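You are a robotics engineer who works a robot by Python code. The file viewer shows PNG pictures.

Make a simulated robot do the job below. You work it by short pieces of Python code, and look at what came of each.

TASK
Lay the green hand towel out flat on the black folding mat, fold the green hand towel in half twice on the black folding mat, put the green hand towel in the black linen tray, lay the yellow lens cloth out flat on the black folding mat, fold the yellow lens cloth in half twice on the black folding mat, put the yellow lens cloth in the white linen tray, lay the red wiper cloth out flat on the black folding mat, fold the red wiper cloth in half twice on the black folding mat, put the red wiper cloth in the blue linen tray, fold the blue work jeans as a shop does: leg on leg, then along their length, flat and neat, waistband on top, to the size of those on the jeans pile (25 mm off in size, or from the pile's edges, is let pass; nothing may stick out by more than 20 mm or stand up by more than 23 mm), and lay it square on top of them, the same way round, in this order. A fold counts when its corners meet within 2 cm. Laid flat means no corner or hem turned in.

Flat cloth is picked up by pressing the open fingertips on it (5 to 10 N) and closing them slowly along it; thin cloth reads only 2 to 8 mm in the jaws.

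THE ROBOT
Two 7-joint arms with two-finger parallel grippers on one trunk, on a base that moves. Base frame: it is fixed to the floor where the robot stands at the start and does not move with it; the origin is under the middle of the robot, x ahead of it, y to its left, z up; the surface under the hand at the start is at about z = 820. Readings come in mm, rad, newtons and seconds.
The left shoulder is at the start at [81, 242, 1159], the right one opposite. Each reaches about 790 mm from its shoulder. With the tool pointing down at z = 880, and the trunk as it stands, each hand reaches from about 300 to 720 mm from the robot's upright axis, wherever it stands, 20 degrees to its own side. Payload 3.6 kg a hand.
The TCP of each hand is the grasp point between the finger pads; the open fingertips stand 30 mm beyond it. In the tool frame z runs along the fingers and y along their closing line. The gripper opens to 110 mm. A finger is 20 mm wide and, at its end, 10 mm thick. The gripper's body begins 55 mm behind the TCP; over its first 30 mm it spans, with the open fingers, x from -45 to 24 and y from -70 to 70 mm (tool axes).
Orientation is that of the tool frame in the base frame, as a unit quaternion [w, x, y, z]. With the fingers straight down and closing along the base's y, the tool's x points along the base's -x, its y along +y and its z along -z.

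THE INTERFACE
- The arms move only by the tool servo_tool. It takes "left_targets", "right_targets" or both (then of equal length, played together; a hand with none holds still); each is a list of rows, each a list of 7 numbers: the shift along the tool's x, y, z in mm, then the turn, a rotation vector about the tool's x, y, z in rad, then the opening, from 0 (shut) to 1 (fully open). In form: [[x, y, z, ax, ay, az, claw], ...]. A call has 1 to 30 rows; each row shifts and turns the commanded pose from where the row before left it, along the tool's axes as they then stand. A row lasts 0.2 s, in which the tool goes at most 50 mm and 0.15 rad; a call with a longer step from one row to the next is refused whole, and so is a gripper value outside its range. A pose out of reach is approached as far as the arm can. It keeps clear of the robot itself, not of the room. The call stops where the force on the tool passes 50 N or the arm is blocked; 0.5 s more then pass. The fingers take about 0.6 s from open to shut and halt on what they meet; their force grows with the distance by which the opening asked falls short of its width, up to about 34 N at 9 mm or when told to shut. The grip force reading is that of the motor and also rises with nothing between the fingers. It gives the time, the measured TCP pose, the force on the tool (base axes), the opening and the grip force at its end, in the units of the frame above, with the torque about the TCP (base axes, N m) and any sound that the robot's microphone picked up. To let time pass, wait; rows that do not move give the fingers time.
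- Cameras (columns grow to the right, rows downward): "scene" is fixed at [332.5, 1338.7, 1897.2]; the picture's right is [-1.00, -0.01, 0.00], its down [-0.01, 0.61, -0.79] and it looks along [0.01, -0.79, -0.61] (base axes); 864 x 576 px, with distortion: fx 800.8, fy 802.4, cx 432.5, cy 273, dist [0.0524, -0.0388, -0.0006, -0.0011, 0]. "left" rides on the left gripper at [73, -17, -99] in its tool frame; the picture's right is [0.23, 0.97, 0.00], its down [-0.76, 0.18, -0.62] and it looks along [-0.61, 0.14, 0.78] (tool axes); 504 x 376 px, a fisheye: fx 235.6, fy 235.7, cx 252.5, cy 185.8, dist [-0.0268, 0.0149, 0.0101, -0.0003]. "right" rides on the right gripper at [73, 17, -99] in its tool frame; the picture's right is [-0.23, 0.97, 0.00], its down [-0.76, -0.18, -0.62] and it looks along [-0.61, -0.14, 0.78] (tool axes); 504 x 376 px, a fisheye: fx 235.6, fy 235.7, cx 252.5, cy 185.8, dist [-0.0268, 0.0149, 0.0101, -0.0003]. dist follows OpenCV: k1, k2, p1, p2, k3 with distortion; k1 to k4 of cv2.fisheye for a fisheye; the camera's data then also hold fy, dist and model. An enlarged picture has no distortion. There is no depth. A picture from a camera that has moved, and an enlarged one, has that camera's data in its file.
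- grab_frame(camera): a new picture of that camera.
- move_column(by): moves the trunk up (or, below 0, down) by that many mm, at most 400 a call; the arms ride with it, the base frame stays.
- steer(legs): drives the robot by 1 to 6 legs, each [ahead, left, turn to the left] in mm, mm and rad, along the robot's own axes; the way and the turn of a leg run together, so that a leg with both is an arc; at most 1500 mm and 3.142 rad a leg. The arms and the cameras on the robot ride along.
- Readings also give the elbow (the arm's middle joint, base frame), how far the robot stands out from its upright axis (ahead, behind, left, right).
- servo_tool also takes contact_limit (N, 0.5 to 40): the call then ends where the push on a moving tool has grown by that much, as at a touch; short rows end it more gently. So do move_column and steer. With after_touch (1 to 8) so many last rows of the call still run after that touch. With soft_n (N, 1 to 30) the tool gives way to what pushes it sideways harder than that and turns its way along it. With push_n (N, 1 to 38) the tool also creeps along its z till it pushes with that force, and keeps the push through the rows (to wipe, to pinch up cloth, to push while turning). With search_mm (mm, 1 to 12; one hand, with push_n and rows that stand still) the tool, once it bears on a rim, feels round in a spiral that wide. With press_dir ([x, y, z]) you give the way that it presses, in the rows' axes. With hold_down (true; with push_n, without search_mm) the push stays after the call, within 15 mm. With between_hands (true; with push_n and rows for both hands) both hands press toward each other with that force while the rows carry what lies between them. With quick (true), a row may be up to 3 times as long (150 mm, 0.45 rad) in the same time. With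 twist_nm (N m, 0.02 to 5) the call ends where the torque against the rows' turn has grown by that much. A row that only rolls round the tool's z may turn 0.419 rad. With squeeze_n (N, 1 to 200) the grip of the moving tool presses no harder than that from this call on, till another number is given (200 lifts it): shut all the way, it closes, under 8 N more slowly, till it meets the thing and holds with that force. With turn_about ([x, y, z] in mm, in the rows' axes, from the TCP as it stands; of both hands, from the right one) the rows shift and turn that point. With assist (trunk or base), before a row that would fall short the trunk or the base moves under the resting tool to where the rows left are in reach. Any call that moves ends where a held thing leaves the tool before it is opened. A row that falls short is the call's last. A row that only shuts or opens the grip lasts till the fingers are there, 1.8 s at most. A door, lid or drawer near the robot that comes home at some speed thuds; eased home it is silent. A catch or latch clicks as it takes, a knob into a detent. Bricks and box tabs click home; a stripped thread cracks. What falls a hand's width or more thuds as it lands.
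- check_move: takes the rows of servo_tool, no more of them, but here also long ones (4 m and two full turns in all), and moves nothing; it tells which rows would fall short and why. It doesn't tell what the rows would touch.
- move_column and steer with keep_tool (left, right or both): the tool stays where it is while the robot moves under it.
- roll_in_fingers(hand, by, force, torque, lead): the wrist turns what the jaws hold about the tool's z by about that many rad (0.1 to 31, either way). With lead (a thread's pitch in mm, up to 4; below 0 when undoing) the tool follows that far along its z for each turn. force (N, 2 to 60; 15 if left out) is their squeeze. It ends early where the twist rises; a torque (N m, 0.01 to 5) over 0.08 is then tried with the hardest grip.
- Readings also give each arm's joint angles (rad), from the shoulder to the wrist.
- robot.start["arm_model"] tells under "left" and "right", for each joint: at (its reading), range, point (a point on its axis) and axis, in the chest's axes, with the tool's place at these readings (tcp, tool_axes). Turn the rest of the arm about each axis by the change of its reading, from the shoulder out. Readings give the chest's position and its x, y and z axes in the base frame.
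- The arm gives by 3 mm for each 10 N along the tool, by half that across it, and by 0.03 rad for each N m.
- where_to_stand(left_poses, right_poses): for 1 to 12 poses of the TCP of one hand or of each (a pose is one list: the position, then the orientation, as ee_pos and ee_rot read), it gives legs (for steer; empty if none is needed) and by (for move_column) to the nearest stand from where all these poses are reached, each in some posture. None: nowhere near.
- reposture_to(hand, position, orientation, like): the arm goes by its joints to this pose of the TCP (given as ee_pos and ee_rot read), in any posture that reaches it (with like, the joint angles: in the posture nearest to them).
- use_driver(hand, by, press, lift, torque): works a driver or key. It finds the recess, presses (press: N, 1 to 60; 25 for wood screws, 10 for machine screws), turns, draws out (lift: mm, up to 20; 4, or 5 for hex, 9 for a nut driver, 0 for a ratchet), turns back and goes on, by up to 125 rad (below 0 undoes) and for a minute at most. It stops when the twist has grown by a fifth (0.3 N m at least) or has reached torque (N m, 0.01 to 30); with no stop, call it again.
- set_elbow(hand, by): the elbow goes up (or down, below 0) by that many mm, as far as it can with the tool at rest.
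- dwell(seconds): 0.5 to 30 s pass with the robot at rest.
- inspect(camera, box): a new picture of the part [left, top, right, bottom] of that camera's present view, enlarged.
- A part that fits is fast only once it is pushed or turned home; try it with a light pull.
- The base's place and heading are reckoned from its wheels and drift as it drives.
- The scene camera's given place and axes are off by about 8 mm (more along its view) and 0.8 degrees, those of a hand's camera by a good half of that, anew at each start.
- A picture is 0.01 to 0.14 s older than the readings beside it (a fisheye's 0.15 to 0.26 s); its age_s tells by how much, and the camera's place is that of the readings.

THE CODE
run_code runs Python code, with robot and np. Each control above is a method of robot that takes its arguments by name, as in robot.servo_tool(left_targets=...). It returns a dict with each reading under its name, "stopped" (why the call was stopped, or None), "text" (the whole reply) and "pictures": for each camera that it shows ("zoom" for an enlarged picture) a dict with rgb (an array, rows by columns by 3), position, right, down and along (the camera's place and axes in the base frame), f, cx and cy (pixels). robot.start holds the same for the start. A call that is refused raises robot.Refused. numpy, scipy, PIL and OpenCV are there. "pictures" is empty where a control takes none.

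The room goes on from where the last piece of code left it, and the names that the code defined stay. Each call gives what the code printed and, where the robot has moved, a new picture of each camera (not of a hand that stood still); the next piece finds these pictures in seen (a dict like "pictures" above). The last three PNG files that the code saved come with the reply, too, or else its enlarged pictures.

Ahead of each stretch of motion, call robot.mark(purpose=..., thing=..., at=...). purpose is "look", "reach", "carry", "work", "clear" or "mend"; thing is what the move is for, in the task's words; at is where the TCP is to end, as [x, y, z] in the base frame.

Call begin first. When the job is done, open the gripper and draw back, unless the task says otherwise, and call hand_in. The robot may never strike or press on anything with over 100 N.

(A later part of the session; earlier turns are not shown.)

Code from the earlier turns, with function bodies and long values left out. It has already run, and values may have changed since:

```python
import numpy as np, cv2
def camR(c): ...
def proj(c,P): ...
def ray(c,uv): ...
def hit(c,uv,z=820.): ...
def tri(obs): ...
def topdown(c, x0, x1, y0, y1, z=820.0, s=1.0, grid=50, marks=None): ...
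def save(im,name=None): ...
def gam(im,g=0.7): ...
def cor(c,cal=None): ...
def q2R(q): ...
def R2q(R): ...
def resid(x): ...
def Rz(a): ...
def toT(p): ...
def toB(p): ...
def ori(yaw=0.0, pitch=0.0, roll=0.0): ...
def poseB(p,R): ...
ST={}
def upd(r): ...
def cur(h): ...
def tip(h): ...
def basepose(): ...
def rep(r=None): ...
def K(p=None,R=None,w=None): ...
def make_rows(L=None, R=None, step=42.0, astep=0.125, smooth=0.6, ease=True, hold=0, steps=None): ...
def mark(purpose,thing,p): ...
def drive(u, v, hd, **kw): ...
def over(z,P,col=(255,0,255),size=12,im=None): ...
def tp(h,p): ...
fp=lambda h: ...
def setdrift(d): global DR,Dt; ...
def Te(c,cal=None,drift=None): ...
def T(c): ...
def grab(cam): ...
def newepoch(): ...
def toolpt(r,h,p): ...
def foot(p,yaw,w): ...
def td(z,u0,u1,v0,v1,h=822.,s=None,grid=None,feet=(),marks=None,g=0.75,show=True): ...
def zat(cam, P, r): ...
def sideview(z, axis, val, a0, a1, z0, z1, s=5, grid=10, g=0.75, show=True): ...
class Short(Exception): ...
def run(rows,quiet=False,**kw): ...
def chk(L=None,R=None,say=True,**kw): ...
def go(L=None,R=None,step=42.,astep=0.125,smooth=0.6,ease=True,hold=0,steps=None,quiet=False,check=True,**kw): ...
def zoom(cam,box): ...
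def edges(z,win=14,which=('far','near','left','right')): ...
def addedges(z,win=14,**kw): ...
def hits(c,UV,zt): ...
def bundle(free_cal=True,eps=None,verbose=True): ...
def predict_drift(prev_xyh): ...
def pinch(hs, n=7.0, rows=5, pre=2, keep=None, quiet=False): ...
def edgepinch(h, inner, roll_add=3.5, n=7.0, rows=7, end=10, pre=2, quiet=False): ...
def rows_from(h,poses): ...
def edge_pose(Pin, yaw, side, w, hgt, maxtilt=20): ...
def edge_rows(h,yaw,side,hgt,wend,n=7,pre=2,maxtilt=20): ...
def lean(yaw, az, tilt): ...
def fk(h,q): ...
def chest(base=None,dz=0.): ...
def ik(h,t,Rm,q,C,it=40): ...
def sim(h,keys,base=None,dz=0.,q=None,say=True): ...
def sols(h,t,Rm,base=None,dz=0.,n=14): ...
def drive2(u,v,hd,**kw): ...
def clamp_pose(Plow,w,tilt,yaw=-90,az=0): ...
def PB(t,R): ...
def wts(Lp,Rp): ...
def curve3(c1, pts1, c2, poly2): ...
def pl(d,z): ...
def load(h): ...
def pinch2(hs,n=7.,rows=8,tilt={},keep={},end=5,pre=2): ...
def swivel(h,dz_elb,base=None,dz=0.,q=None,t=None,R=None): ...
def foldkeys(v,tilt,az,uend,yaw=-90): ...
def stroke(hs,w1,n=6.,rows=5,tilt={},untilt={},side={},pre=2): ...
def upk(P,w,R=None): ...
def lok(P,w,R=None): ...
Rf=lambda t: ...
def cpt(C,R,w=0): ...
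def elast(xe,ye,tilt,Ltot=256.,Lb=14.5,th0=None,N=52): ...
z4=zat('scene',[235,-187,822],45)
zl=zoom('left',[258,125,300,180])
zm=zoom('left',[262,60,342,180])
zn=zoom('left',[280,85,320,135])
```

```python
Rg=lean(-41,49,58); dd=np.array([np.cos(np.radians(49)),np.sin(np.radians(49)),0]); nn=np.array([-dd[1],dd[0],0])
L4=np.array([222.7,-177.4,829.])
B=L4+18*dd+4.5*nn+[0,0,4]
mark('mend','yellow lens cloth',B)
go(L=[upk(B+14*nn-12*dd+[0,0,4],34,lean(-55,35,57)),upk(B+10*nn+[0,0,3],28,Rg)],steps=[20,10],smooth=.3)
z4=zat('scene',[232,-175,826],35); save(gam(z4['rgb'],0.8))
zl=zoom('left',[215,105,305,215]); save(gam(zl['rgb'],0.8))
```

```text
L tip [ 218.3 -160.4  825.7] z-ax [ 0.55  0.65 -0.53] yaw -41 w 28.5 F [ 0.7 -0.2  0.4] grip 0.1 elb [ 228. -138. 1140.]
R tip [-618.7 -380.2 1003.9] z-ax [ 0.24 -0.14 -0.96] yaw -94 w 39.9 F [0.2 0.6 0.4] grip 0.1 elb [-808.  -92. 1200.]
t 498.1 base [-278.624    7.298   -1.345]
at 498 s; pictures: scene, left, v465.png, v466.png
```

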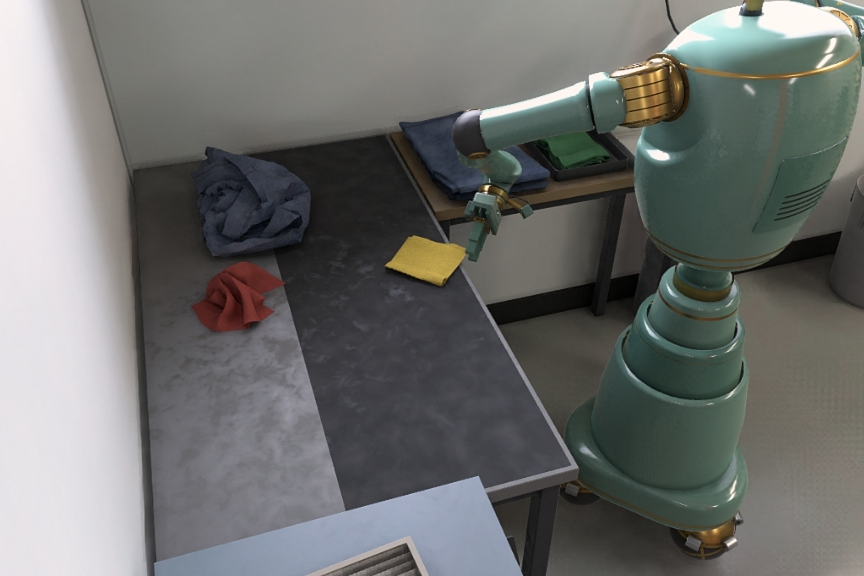

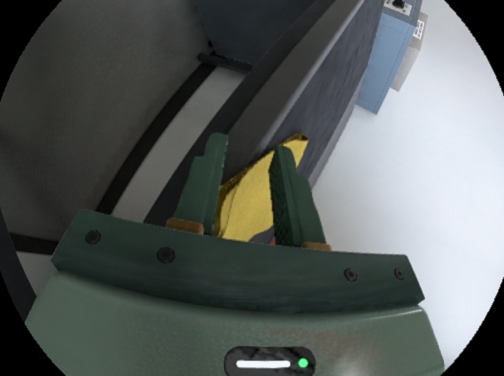

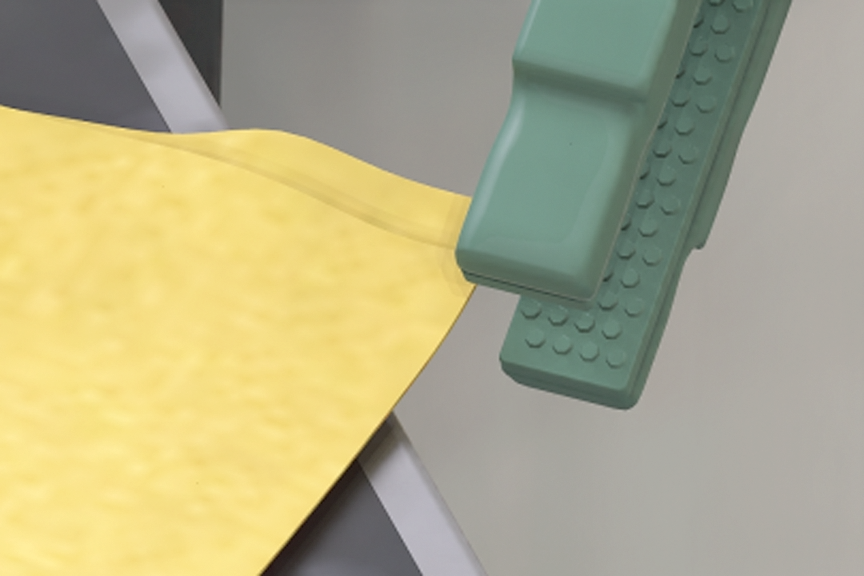

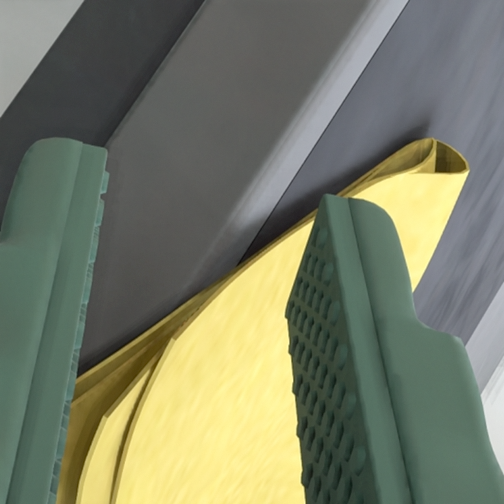

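```python
a4=proj(T(z4),[223.2,-175.1,829]); a3=proj(T(z4),[218.3,-192.8,826])
res={}
for n,a,b in [('L4',a4,(176,340)),('L3',a3,(108,414)),('padOut',(594,301),(324,195)),('padIn',(464,279),(286,310))]:
    P,rr=tri([(T(z4),a),(T(zl),b)]); res[n]=P; print(n,P.round(1),np.round(rr,1),'along %.1f out %.1f'%((P-L4)@dd,(P-L4)@nn))
Rc=cur('left')[1]; up=tip('left')+Rc[:,1]*ST['left_width']/2; print(up,(up-L4)@dd,(up-L4)@nn)
```

```text
L4 [ 223.2 -176.7  828.9] [1. 1.] along 0.9 out 0.1
L3 [ 219.3 -191.2  828.1] [0.7 0.7] along -12.6 out -6.5
padOut [ 216.9 -150.3  838.2] [0.7 0.7] along 16.7 out 22.1
padIn [ 232.6 -162.6  837.5] [1.2 1.2] along 17.7 out 2.2
[ 223.2629 -154.7086  837.8343] 17.494760982383518 14.462076049585663
at 498 s; pictures: none, as the robot has not moved
```

```python
B=up-7.2*nn+[0,0,-5.5]
go(L=[upk(B+[0,0,2],24,Rg),upk(B,8,Rg),upk(B,0,Rg)],steps=[5,4,4],smooth=0,ease=False,hold=3)
z4=zat('scene',[232,-175,826],35); save(gam(z4['rgb'],0.8))
zl=zoom('left',[195,105,305,235]); save(gam(zl['rgb'],0.8))
```

```text
L tip [ 227.9 -159.6  831.3] z-ax [ 0.55  0.64 -0.53] yaw -42 w 1.6 F [ 0.5 -0.3  0.5] grip 30.5 elb [ 234. -133. 1148.]
R tip [-618.7 -380.1 1003.9] z-ax [ 0.24 -0.14 -0.96] yaw -94 w 39.9 F [ 0.1 -0.   0.4] grip 0.1 elb [-808.  -92. 1200.]
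t 499.8 base [-278.624    7.298   -1.345]
at 500 s; pictures: scene, left, v467.png, v468.png
```

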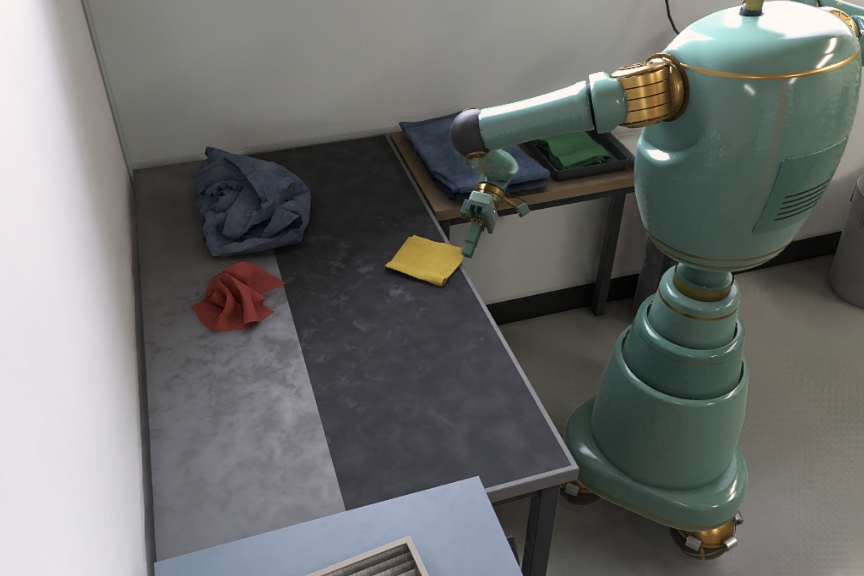

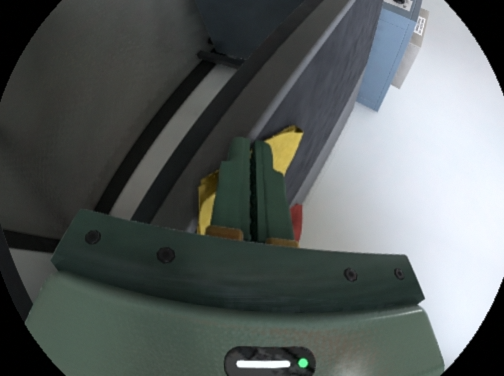

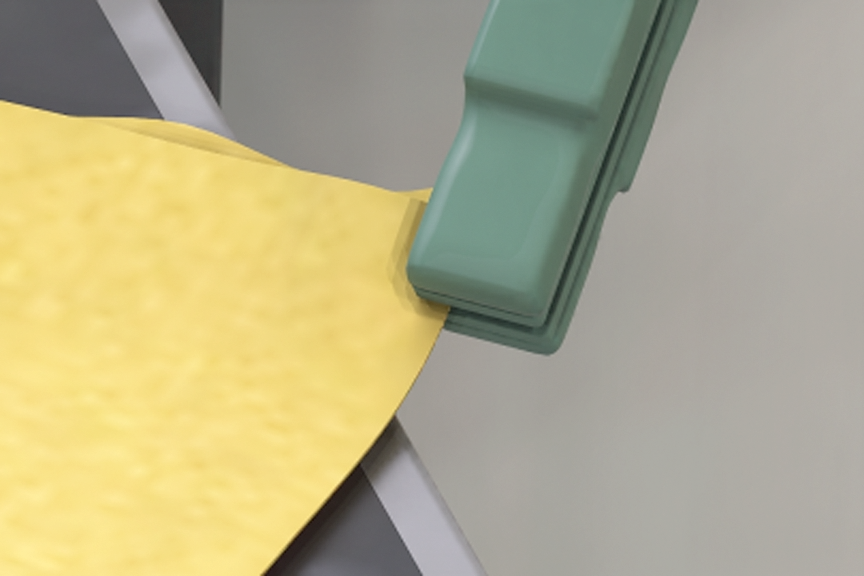

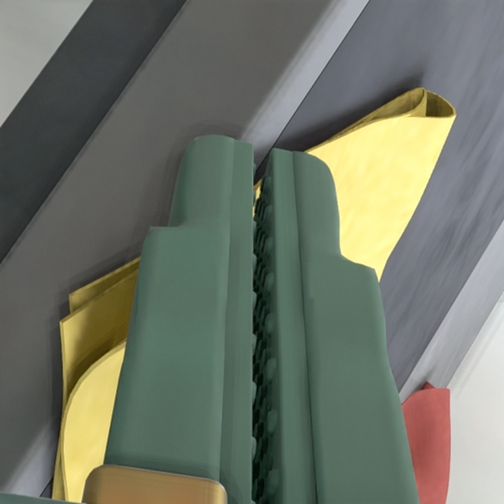

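```python
P0=tip('left')
zs0=zat('scene',[300,-180,835],140)
go(L=[K(P0+[8,-2,32],Rg,0),K(P0+[21,-8,57],lean(-39,51,56),0),K(P0+[19,-15,55],lean(-37,53,56),0)],step=10,smooth=.3)
z=zat('scene',[300,-180,835],140); save(gam(z['rgb']))
td(zs0,180,420,-310,-60,h=828,grid=10)
td(z,180,420,-310,-60,h=828,grid=10)
```

```text
L tip [ 247.1 -175.7  885.6] z-ax [ 0.51  0.66 -0.56] yaw -37 w 1.6 F [-0.4  0.3  0.1] grip 29.8 elb [ 251. -123. 1190.]
R tip [-618.7 -380.2 1003.9] z-ax [ 0.24 -0.14 -0.96] yaw -94 w 39.9 F [-0.2 -0.3  0.3] grip 0.0 elb [-808.  -92. 1200.]
t 501.9 base [-278.624    7.298   -1.345]
at 502 s; pictures: scene, left, v469.png, v470.png, v471.png
```

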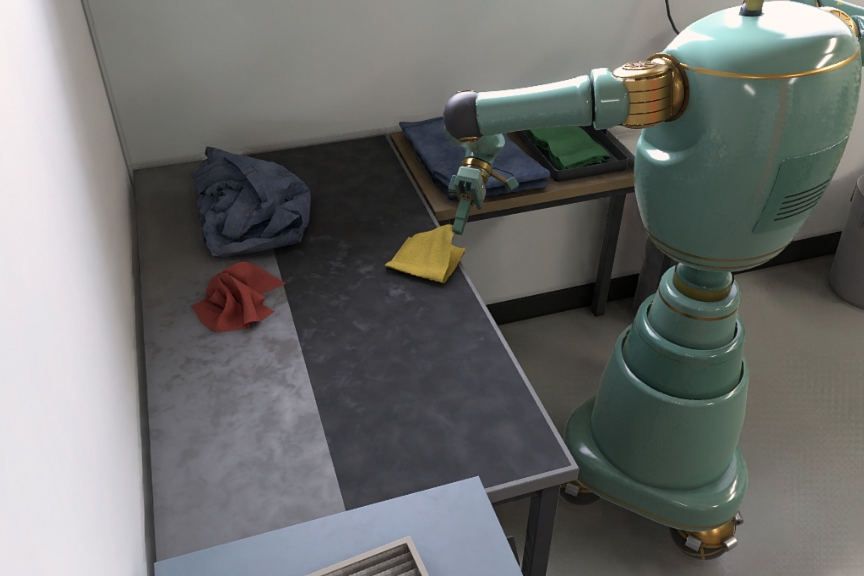

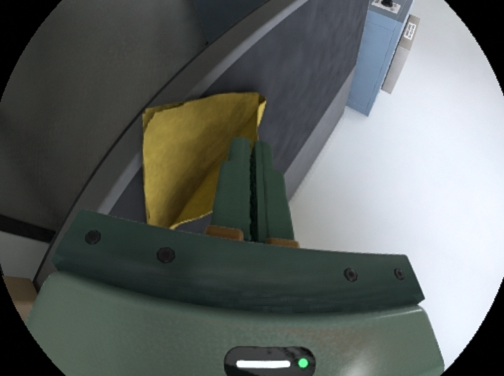

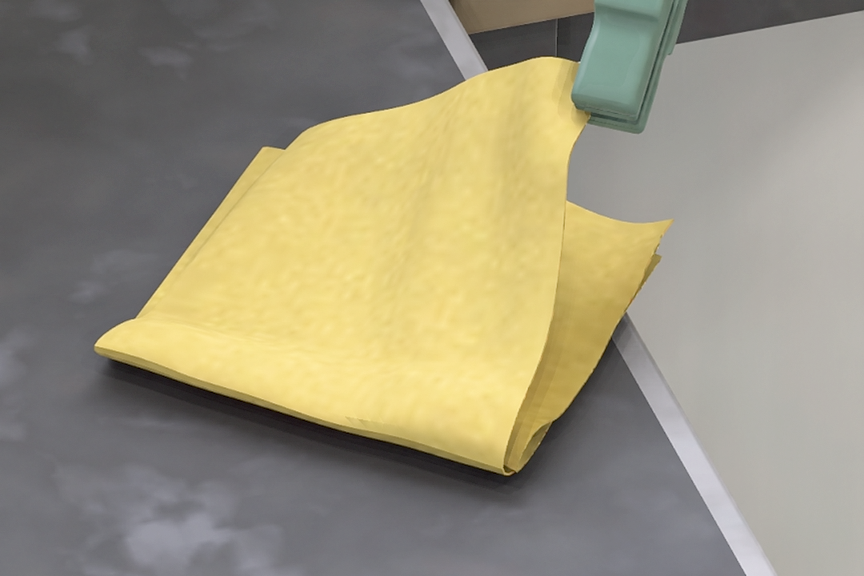

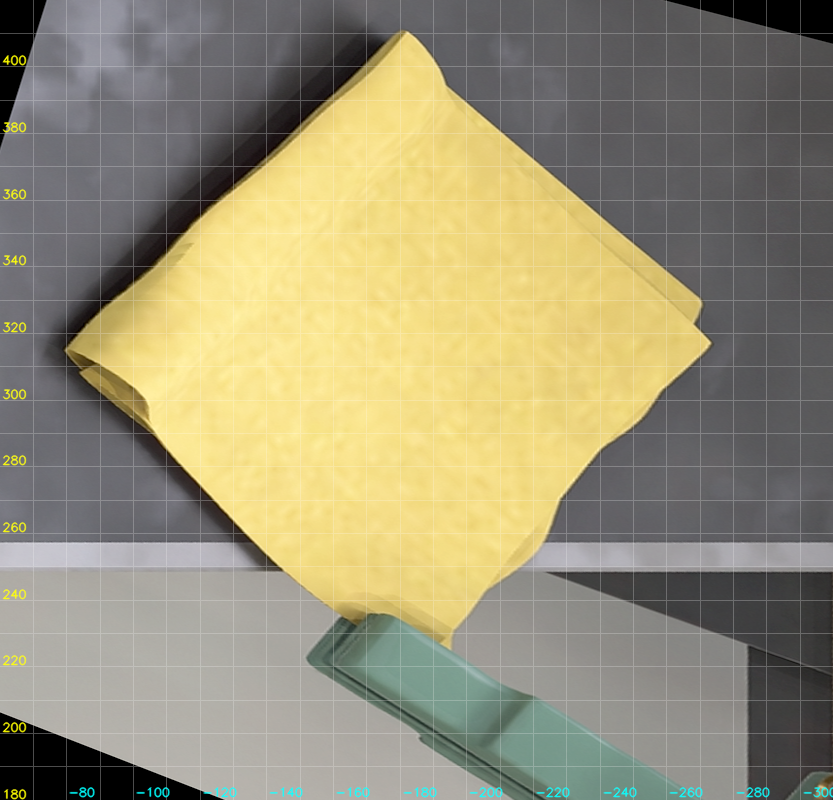

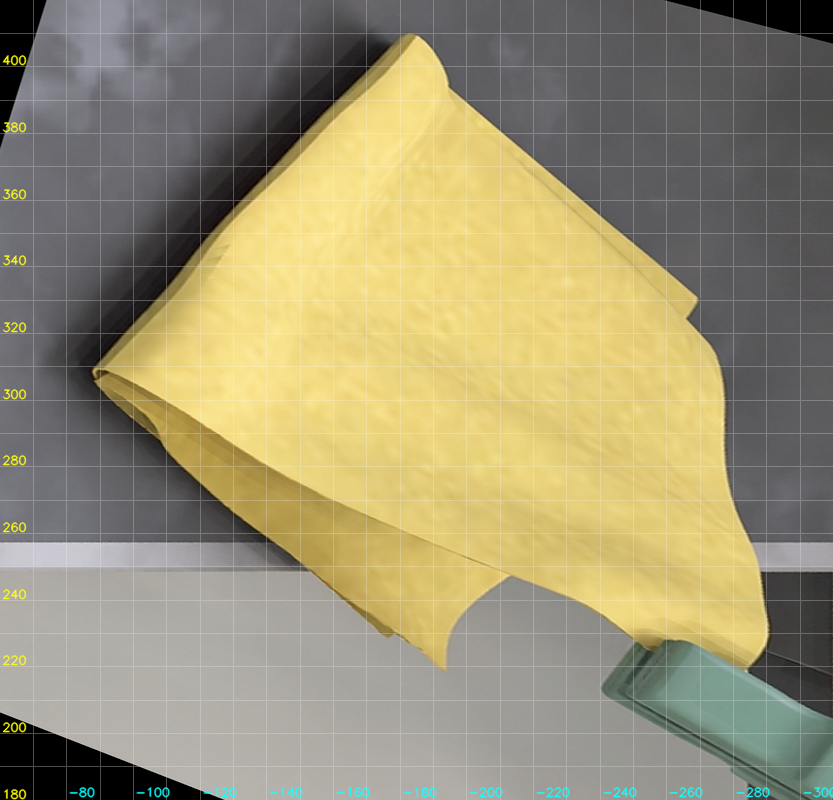

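```python
R2=lean(-38,52,60)
go(L=[K(P0+[6,-16,32],R2,0),K(P0+[-3,-16,7],R2,0)],step=10,smooth=.3)
z=zat('scene',[300,-180,835],140); save(gam(z['rgb']))
td(z,180,420,-310,-60,h=828,grid=10)
zl=zoom('left',[175,105,315,245]); save(gam(zl['rgb'],0.8))
```

```text
L tip [ 224.9 -174.2  838.3] z-ax [ 0.53  0.68 -0.5 ] yaw -38 w 1.6 F [ 0.2  0.3 -0.2] grip 29.6 elb [ 226. -155. 1155.]
R tip [-618.7 -380.2 1003.9] z-ax [ 0.24 -0.14 -0.96] yaw -94 w 39.9 F [-0.5 -0.2 -0.8] grip 0.0 elb [-807.  -94. 1204.]
t 503.7 base [-278.624    7.298   -1.345]
at 504 s; pictures: scene, left, v472.png, v473.png, v474.png
```

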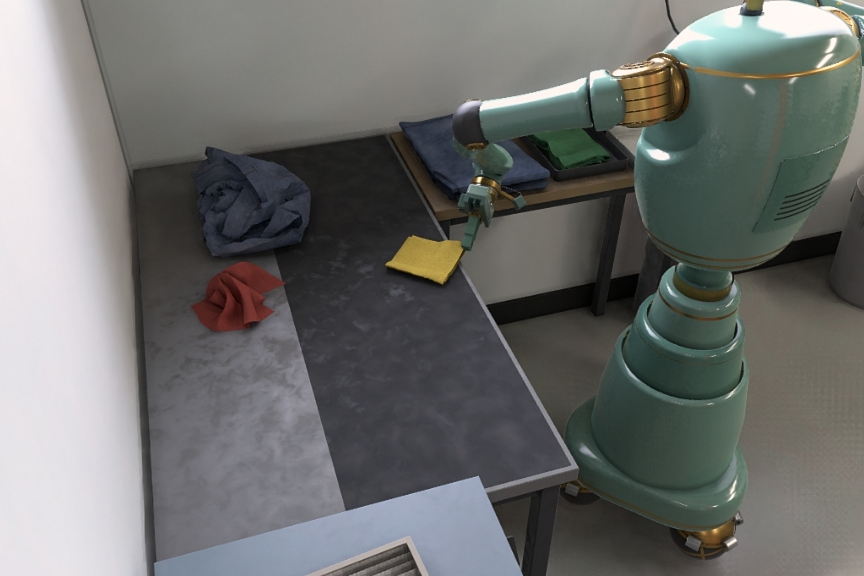

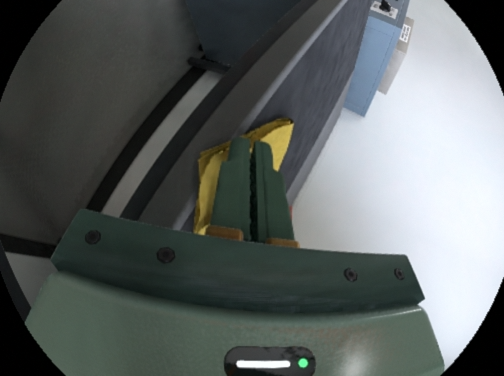

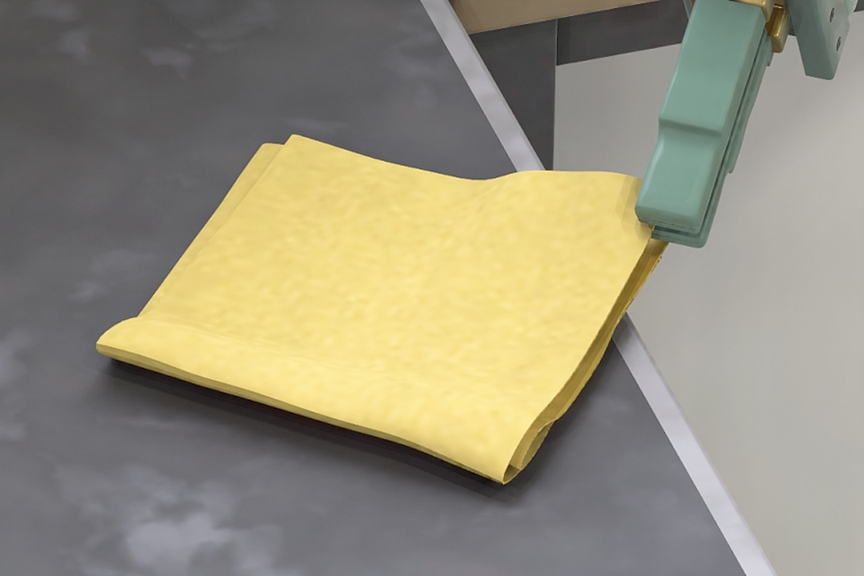

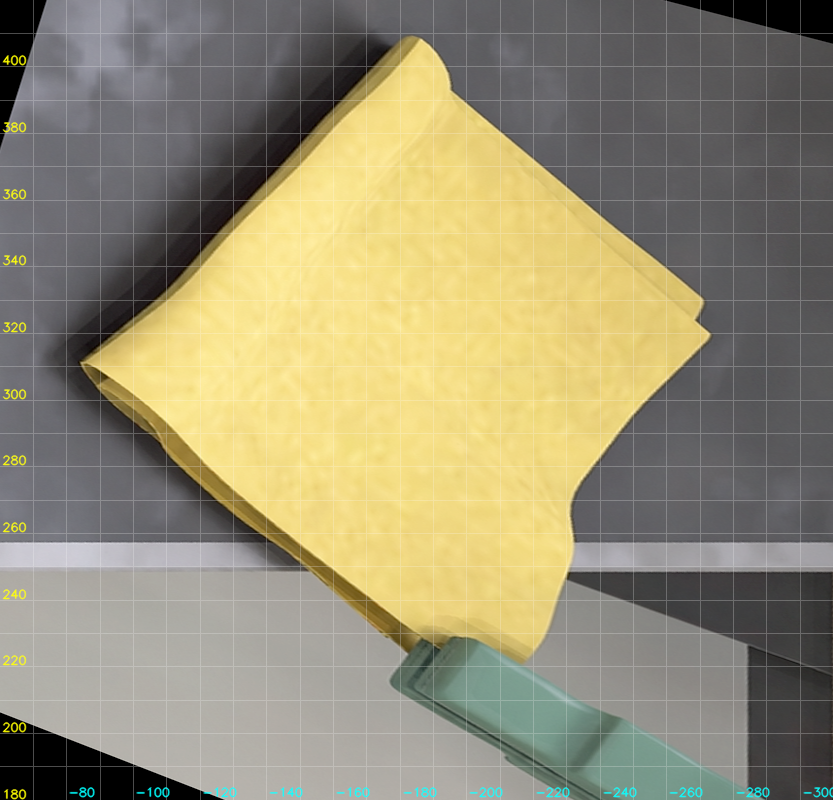

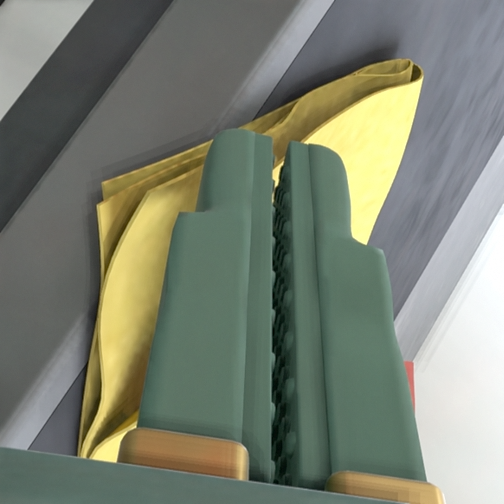

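```python
t1=tip('left'); Rc=cur('left')[1]
go(L=[K(t1-3*dd+[0,0,-4],Rc,0)],step=4,ease=False,quiet=True)
t1=tip('left')
mark('clear','yellow lens cloth',t1+25*nn)
go(L=[K(t1+[0,0,-3],Rc,16),K(t1+13*nn+[0,0,-4],Rc,22),K(t1+26*nn-6*dd+[0,0,6],lean(-50,40,56),34)],steps=[3,8,16],smooth=.1,ease=False)
z=zat('scene',[300,-180,835],140)
td(z,180,420,-310,-60,h=828,grid=10)
z4=zat('scene',[228,-190,826],35); save(gam(z4['rgb'],0.8))
zl=zoom('left',[195,105,315,245]); save(gam(zl['rgb'],0.8))
```

```text
L tip [ 199.1 -164.5  841.3] z-ax [ 0.64  0.53 -0.55] yaw -50 w 34.5 F [-0.6  0.4 -0.2] grip 0.1 elb [ 229. -148. 1155.]
R tip [-618.7 -380.1 1003.9] z-ax [ 0.24 -0.14 -0.96] yaw -94 w 39.9 F [ 0.5  0.2 -0.2] grip 0.0 elb [-807.  -94. 1204.]
t 506.4 base [-278.624    7.298   -1.345]
at 506 s; pictures: scene, left, v475.png, v476.png, v477.png
```

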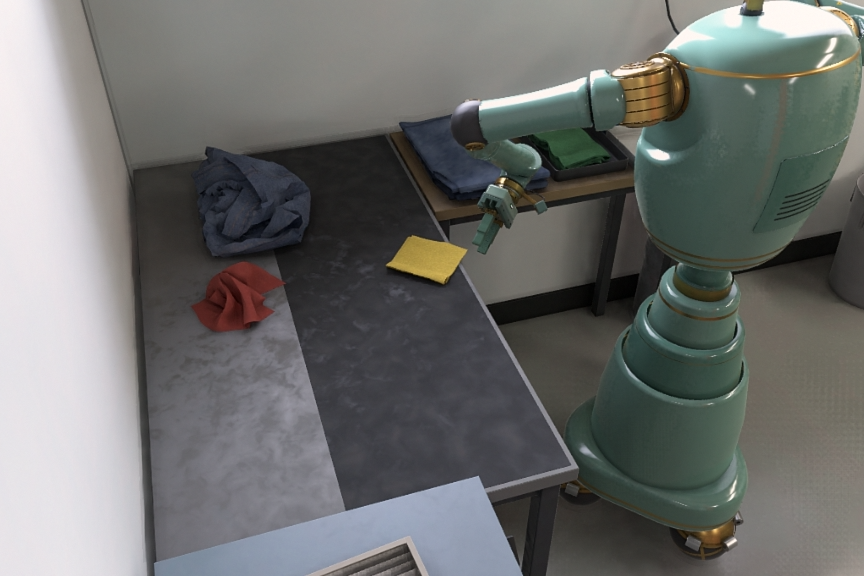

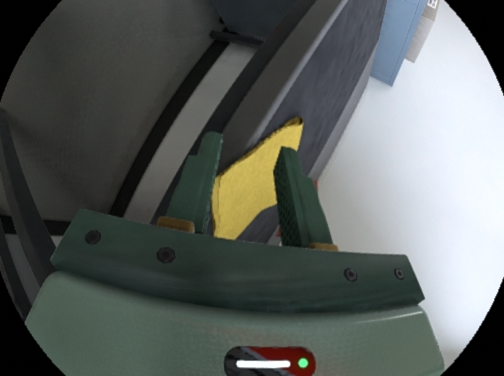

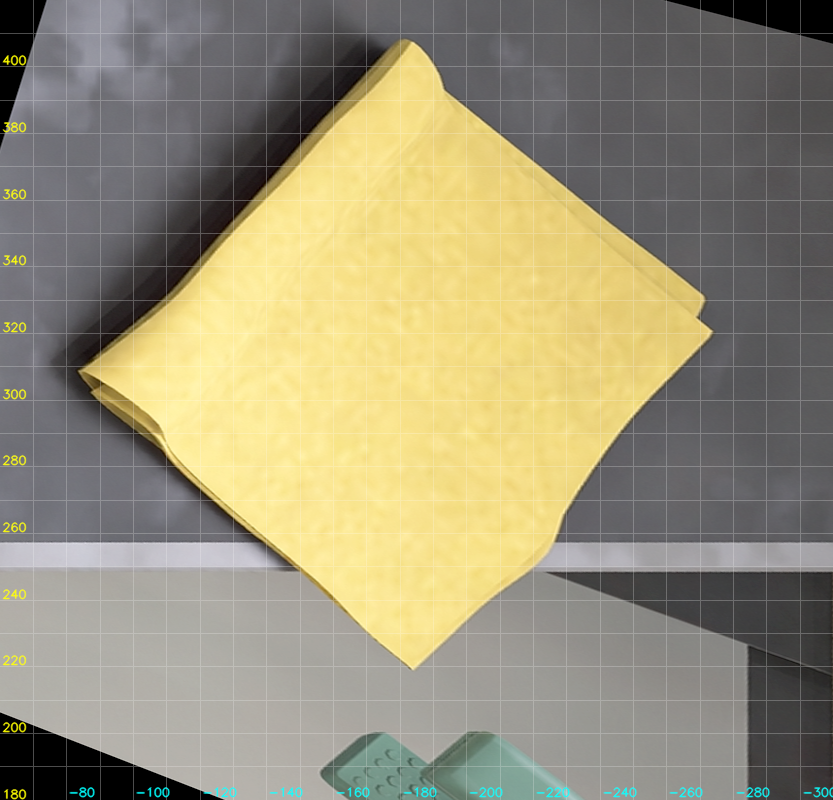

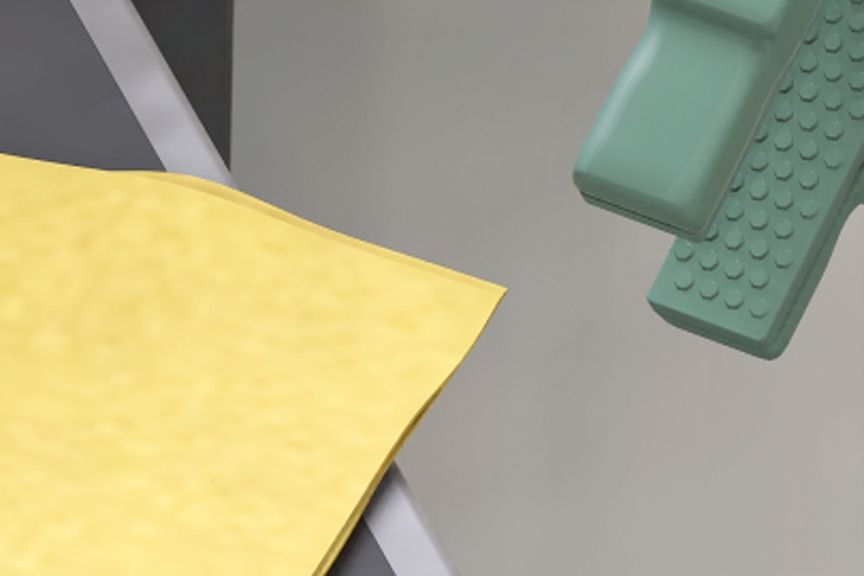

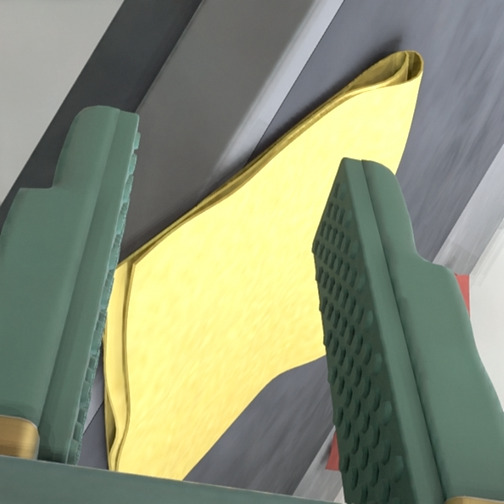

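```python
mark('work','yellow lens cloth',[364,-165,826])
go(L=[K([200,-190,850],lean(-58,25,50),40)],step=20)
zl=zoom('left',[215,105,295,195]); save(gam(zl['rgb'],0.8))
```

```text
L tip [ 199.2 -190.   849.9] z-ax [ 0.69  0.32 -0.65] yaw -54 w 39.5 F [-0.3 -0.4 -0.9] grip 0.1 elb [ 240. -130. 1162.]
R tip [-618.7 -380.1 1003.9] z-ax [ 0.24 -0.14 -0.96] yaw -94 w 39.9 F [ 0.5 -0.2  0. ] grip 0.0 elb [-807.  -94. 1204.]
t 507.8 base [-278.624    7.298   -1.345]
at 508 s; pictures: scene, left, v478.png
```

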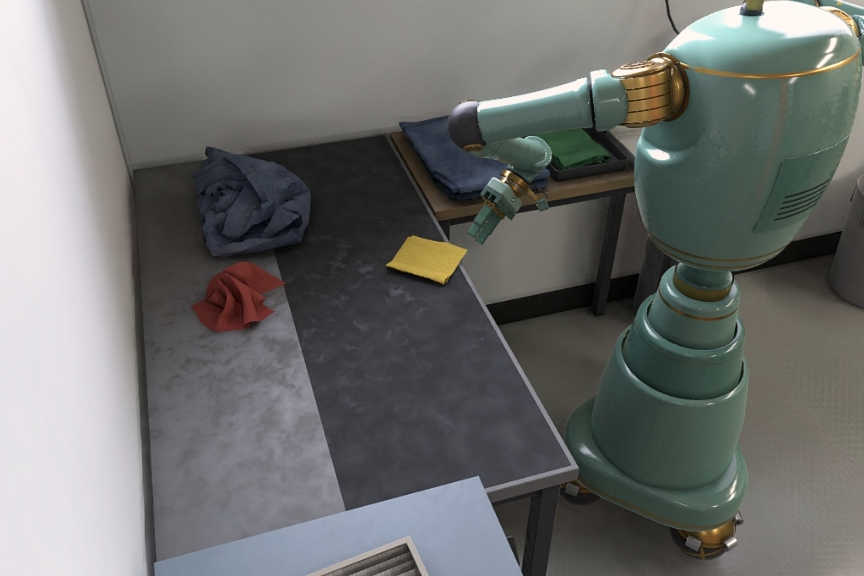

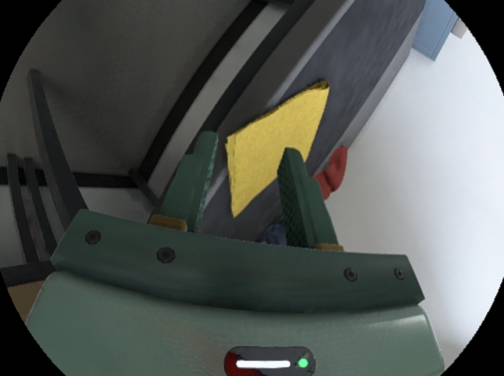

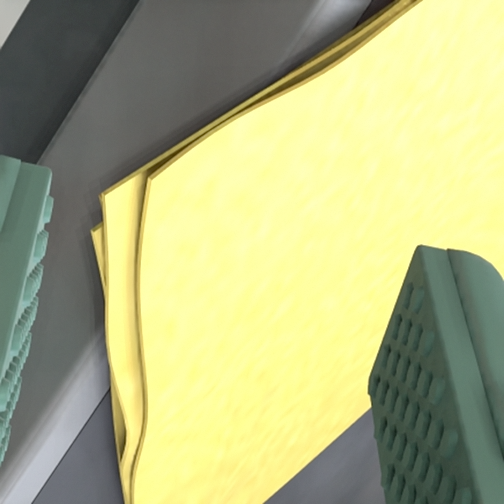

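```python
Pc=np.array([312.,-180,829]); Rp=ori(-80)
mark('work','yellow lens cloth',[354,-180,826])
go(L=[K([245,-185,882],lean(-68,12,27),44),K(Pc+[0,0,18],lean(-79,0,3),44),K(Pc+[0,0,-2],Rp,44)],steps=[35,28,14],quiet=True)
t0=tip('left'); Rc=cur('left')[1]
poses=[(t0,Rc,44)]*3+[(t0+np.array([44,0,0])*(0.5-0.5*np.cos(np.pi*s)),Rc,44) for s in np.arange(1,7)/6]
r=run({'left_targets':rows_from('left',poses)},push_n=4,quiet=True)
t1=tip('left')
go(L=[K(t1+[0,0,30],None,44)],step=16,ease=False,hold=5)
z=zat('scene',[350,-180,835],140); save(gam(z['rgb']))
zl=zoom('left',[90,20,350,240]); td(zl,240,480,-290,-50,h=826,grid=10)
```

```text
L tip [ 358.3 -179.9  850.6] z-ax [ 0.01 -0.   -1.  ] yaw -80 w 43.5 F [ 0.6 -0.2  0.5] grip 0.1 elb [ 282.   49. 1235.]
R tip [-618.7 -380.  1004. ] z-ax [ 0.24 -0.14 -0.96] yaw -94 w 39.9 F [0.5 1.  0.4] grip 0.0 elb [-807.  -94. 1204.]
t 514.7 base [-278.624    7.298   -1.345]
at 515 s; pictures: scene, left, v479.png, v480.png
```

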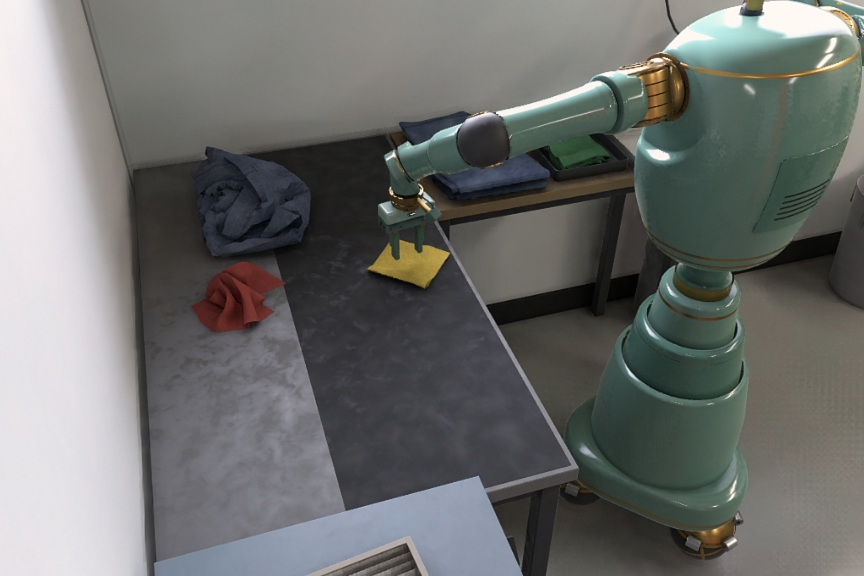

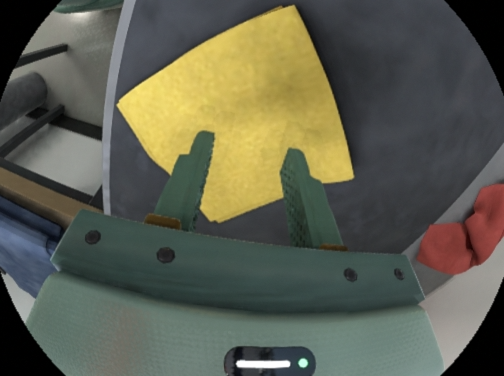

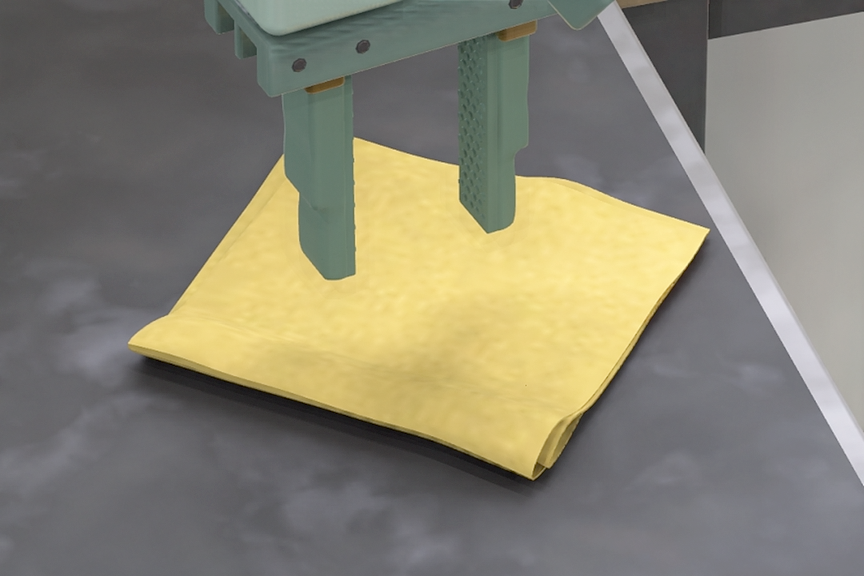

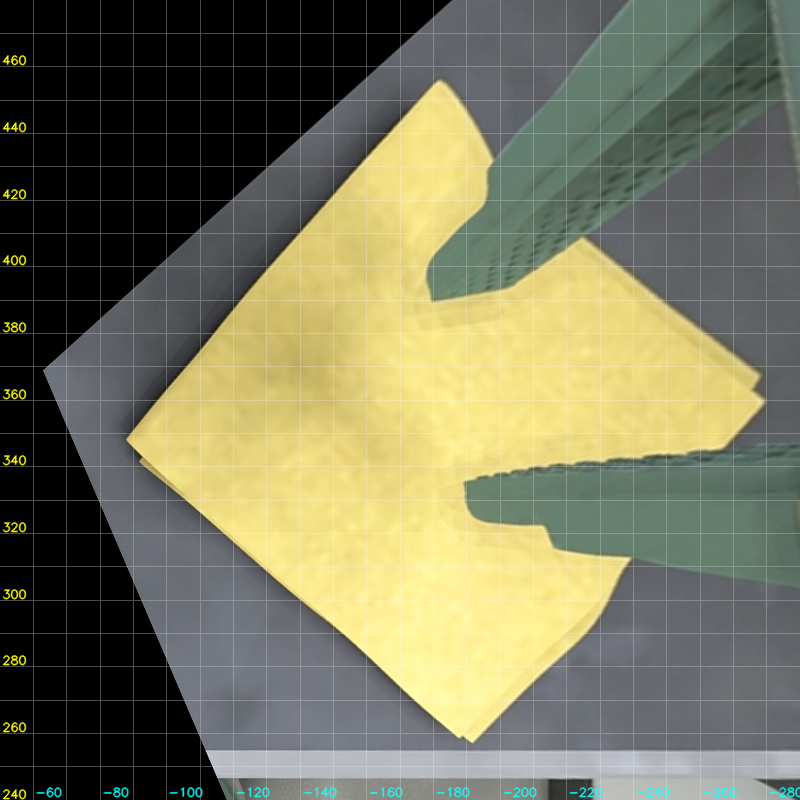

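```python
t0=tip('left')
mark('reach','yellow lens cloth',[240,-191,820])
go(L=[K([t0[0],t0[1],826.5],None,44)],step=14,ease=False,quiet=True)
t0=tip('left'); Rc=cur('left')[1]
poses=[(t0,Rc,44)]*3+[(t0+np.array([-46,0,0])*(0.5-0.5*np.cos(np.pi*s)),Rc,44) for s in np.arange(1,7)/6]
r=run({'left_targets':rows_from('left',poses)},push_n=4,quiet=True)
t0=tip('left'); R55=lean(-90,0,55)
keys=[K(t0+[0,0,25],None,44),K([245,-188,885],lean(-86,0,28),46),upk([204,-191,868],50,lean(-90,0,52)),upk([210,-191,843],50,R55),upk([236,-191,838],48,R55)]
go(L=keys,steps=[22,35,30,18,14],smooth=.35)
z4=zat('scene',[235,-187,822],45); save(gam(z4['rgb'],0.8))
zl=zoom('left',[200,90,320,230]); save(gam(zl['rgb'],0.8))
```

```text
L tip [ 223.9 -189.2  817.1] z-ax [ 0.82  0.   -0.58] yaw -91 w 48.1 F [ 0.4 -0.6  0.4] grip 0.1 elb [ 242.  -81. 1125.]
R tip [-618.8 -380.  1004. ] z-ax [ 0.24 -0.14 -0.96] yaw -94 w 39.9 F [ 0.5 -0.2 -0.2] grip 0.0 elb [-809.  -91. 1200.]
t 520.7 base [-278.624    7.298   -1.345]
at 521 s; pictures: scene, left, v481.png, v482.png
```

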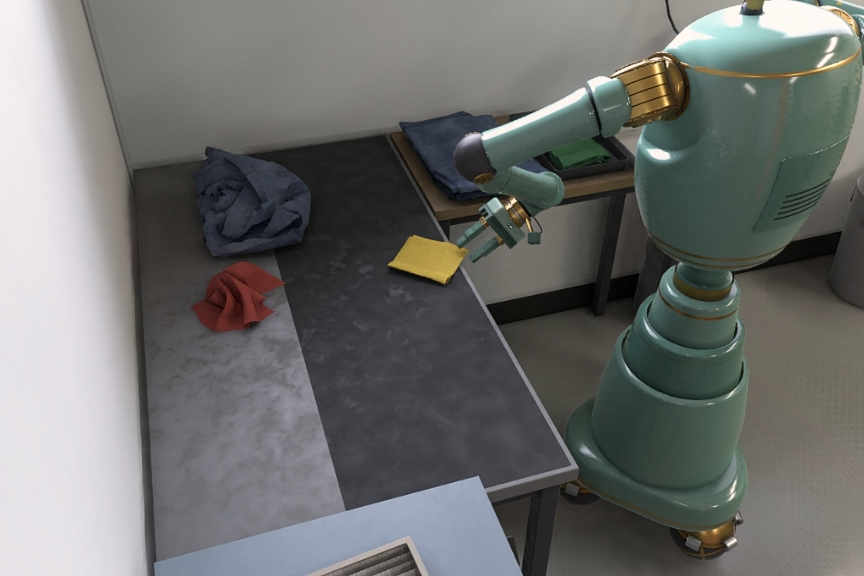

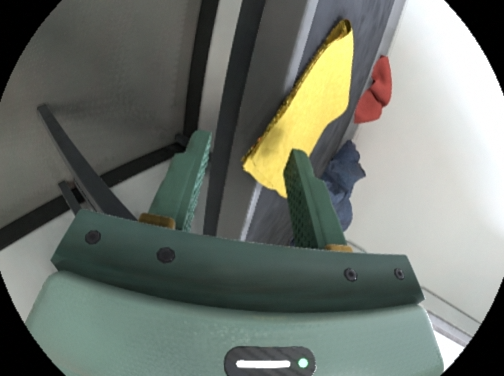

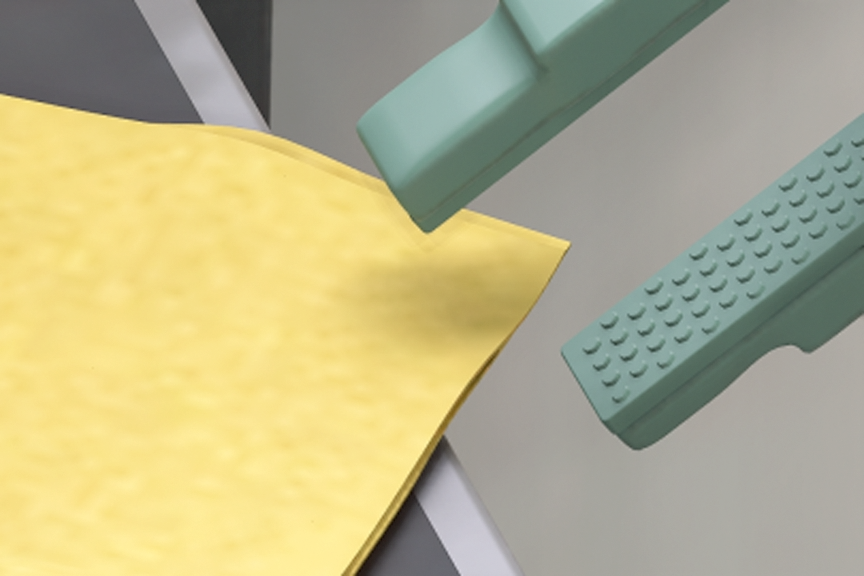

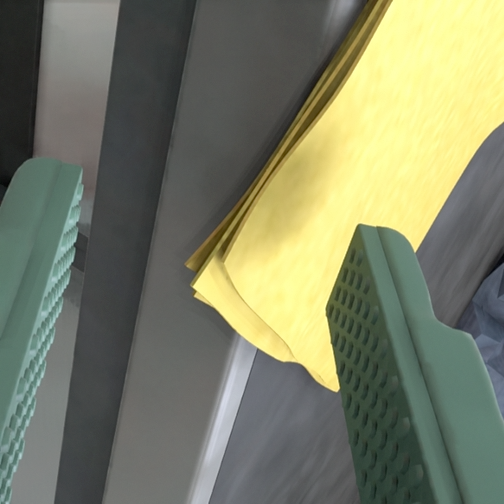

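```python
B=np.array([239,-190.5,829.])
go(L=[upk(B,36,R55),upk(B,10,R55),upk(B,0,R55)],steps=[5,4,4],smooth=0,ease=False,hold=3)
zl=zoom('left',[200,90,320,230]); save(gam(zl['rgb'],0.8))
print(ST['left_width'])
keys=[K([250,-191,870],R55,0),K([305,-205,950],lean(-92,-2,48),0),K([335,-240,1045],lean(-98,-8,42),0)]
sim('left',keys)
if ST['left_width']>2.2:
    mark('carry','yellow lens cloth',[-364,-414,838])
    go(L=keys,steps=[16,24,28],smooth=.6)
    z=zat('scene',[340,-240,960],150); save(gam(z['rgb']))
    zl=zoom('left',[40,0,340,300]); save(gam(zl['rgb'],0.8))
```

```text
L tip [ 236.8 -191.6  830.2] z-ax [ 0.82  0.   -0.57] yaw -90 w 3.1 F [0.5 1.1 1.7] grip 22.9 elb [ 252.  -73. 1135.]
R tip [-618.7 -380.  1004. ] z-ax [ 0.24 -0.14 -0.96] yaw -94 w 39.9 F [-0.4 -0.3  0. ] grip 0.0 elb [-809.  -91. 1200.]
t 522.6 base [-278.624    7.298   -1.345]
3.1
[ 250. -191.  870.] err 0 [ 1.08  1.14 -1.91  2.14  1.28 -2.43  2.03] elbow [ 265.  -53. 1160.] wrist [  70. -191.  996.]
[ 305. -205.  950.] err 0 [ 1.29  1.45 -1.79  2.26  1.22 -2.12  1.47] elbow [ 284.   18. 1225.] wrist [ 142. -199. 1097.]
[ 335. -240. 1045.] err 0 [ 1.51  1.58 -1.59  2.23  1.46 -2.04  0.99] elbow [ 282.   52. 1250.] wrist [ 189. -219. 1208.]
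L tip [ 335.9 -237.8 1043.9] z-ax [ 0.66 -0.09 -0.74] yaw -98 w 3.0 F [0.3 0.2 0.5] grip 22.9 elb [ 282.   51. 1250.]
R tip [-618.7 -380.  1004. ] z-ax [ 0.24 -0.14 -0.96] yaw -94 w 39.9 F [ 0.6 -0.4  0.4] grip 0.0 elb [-809.  -91. 1200.]
t 525.5 base [-278.624    7.298   -1.345]
at 526 s; pictures: scene, left, v483.png, v484.png, v485.png
```

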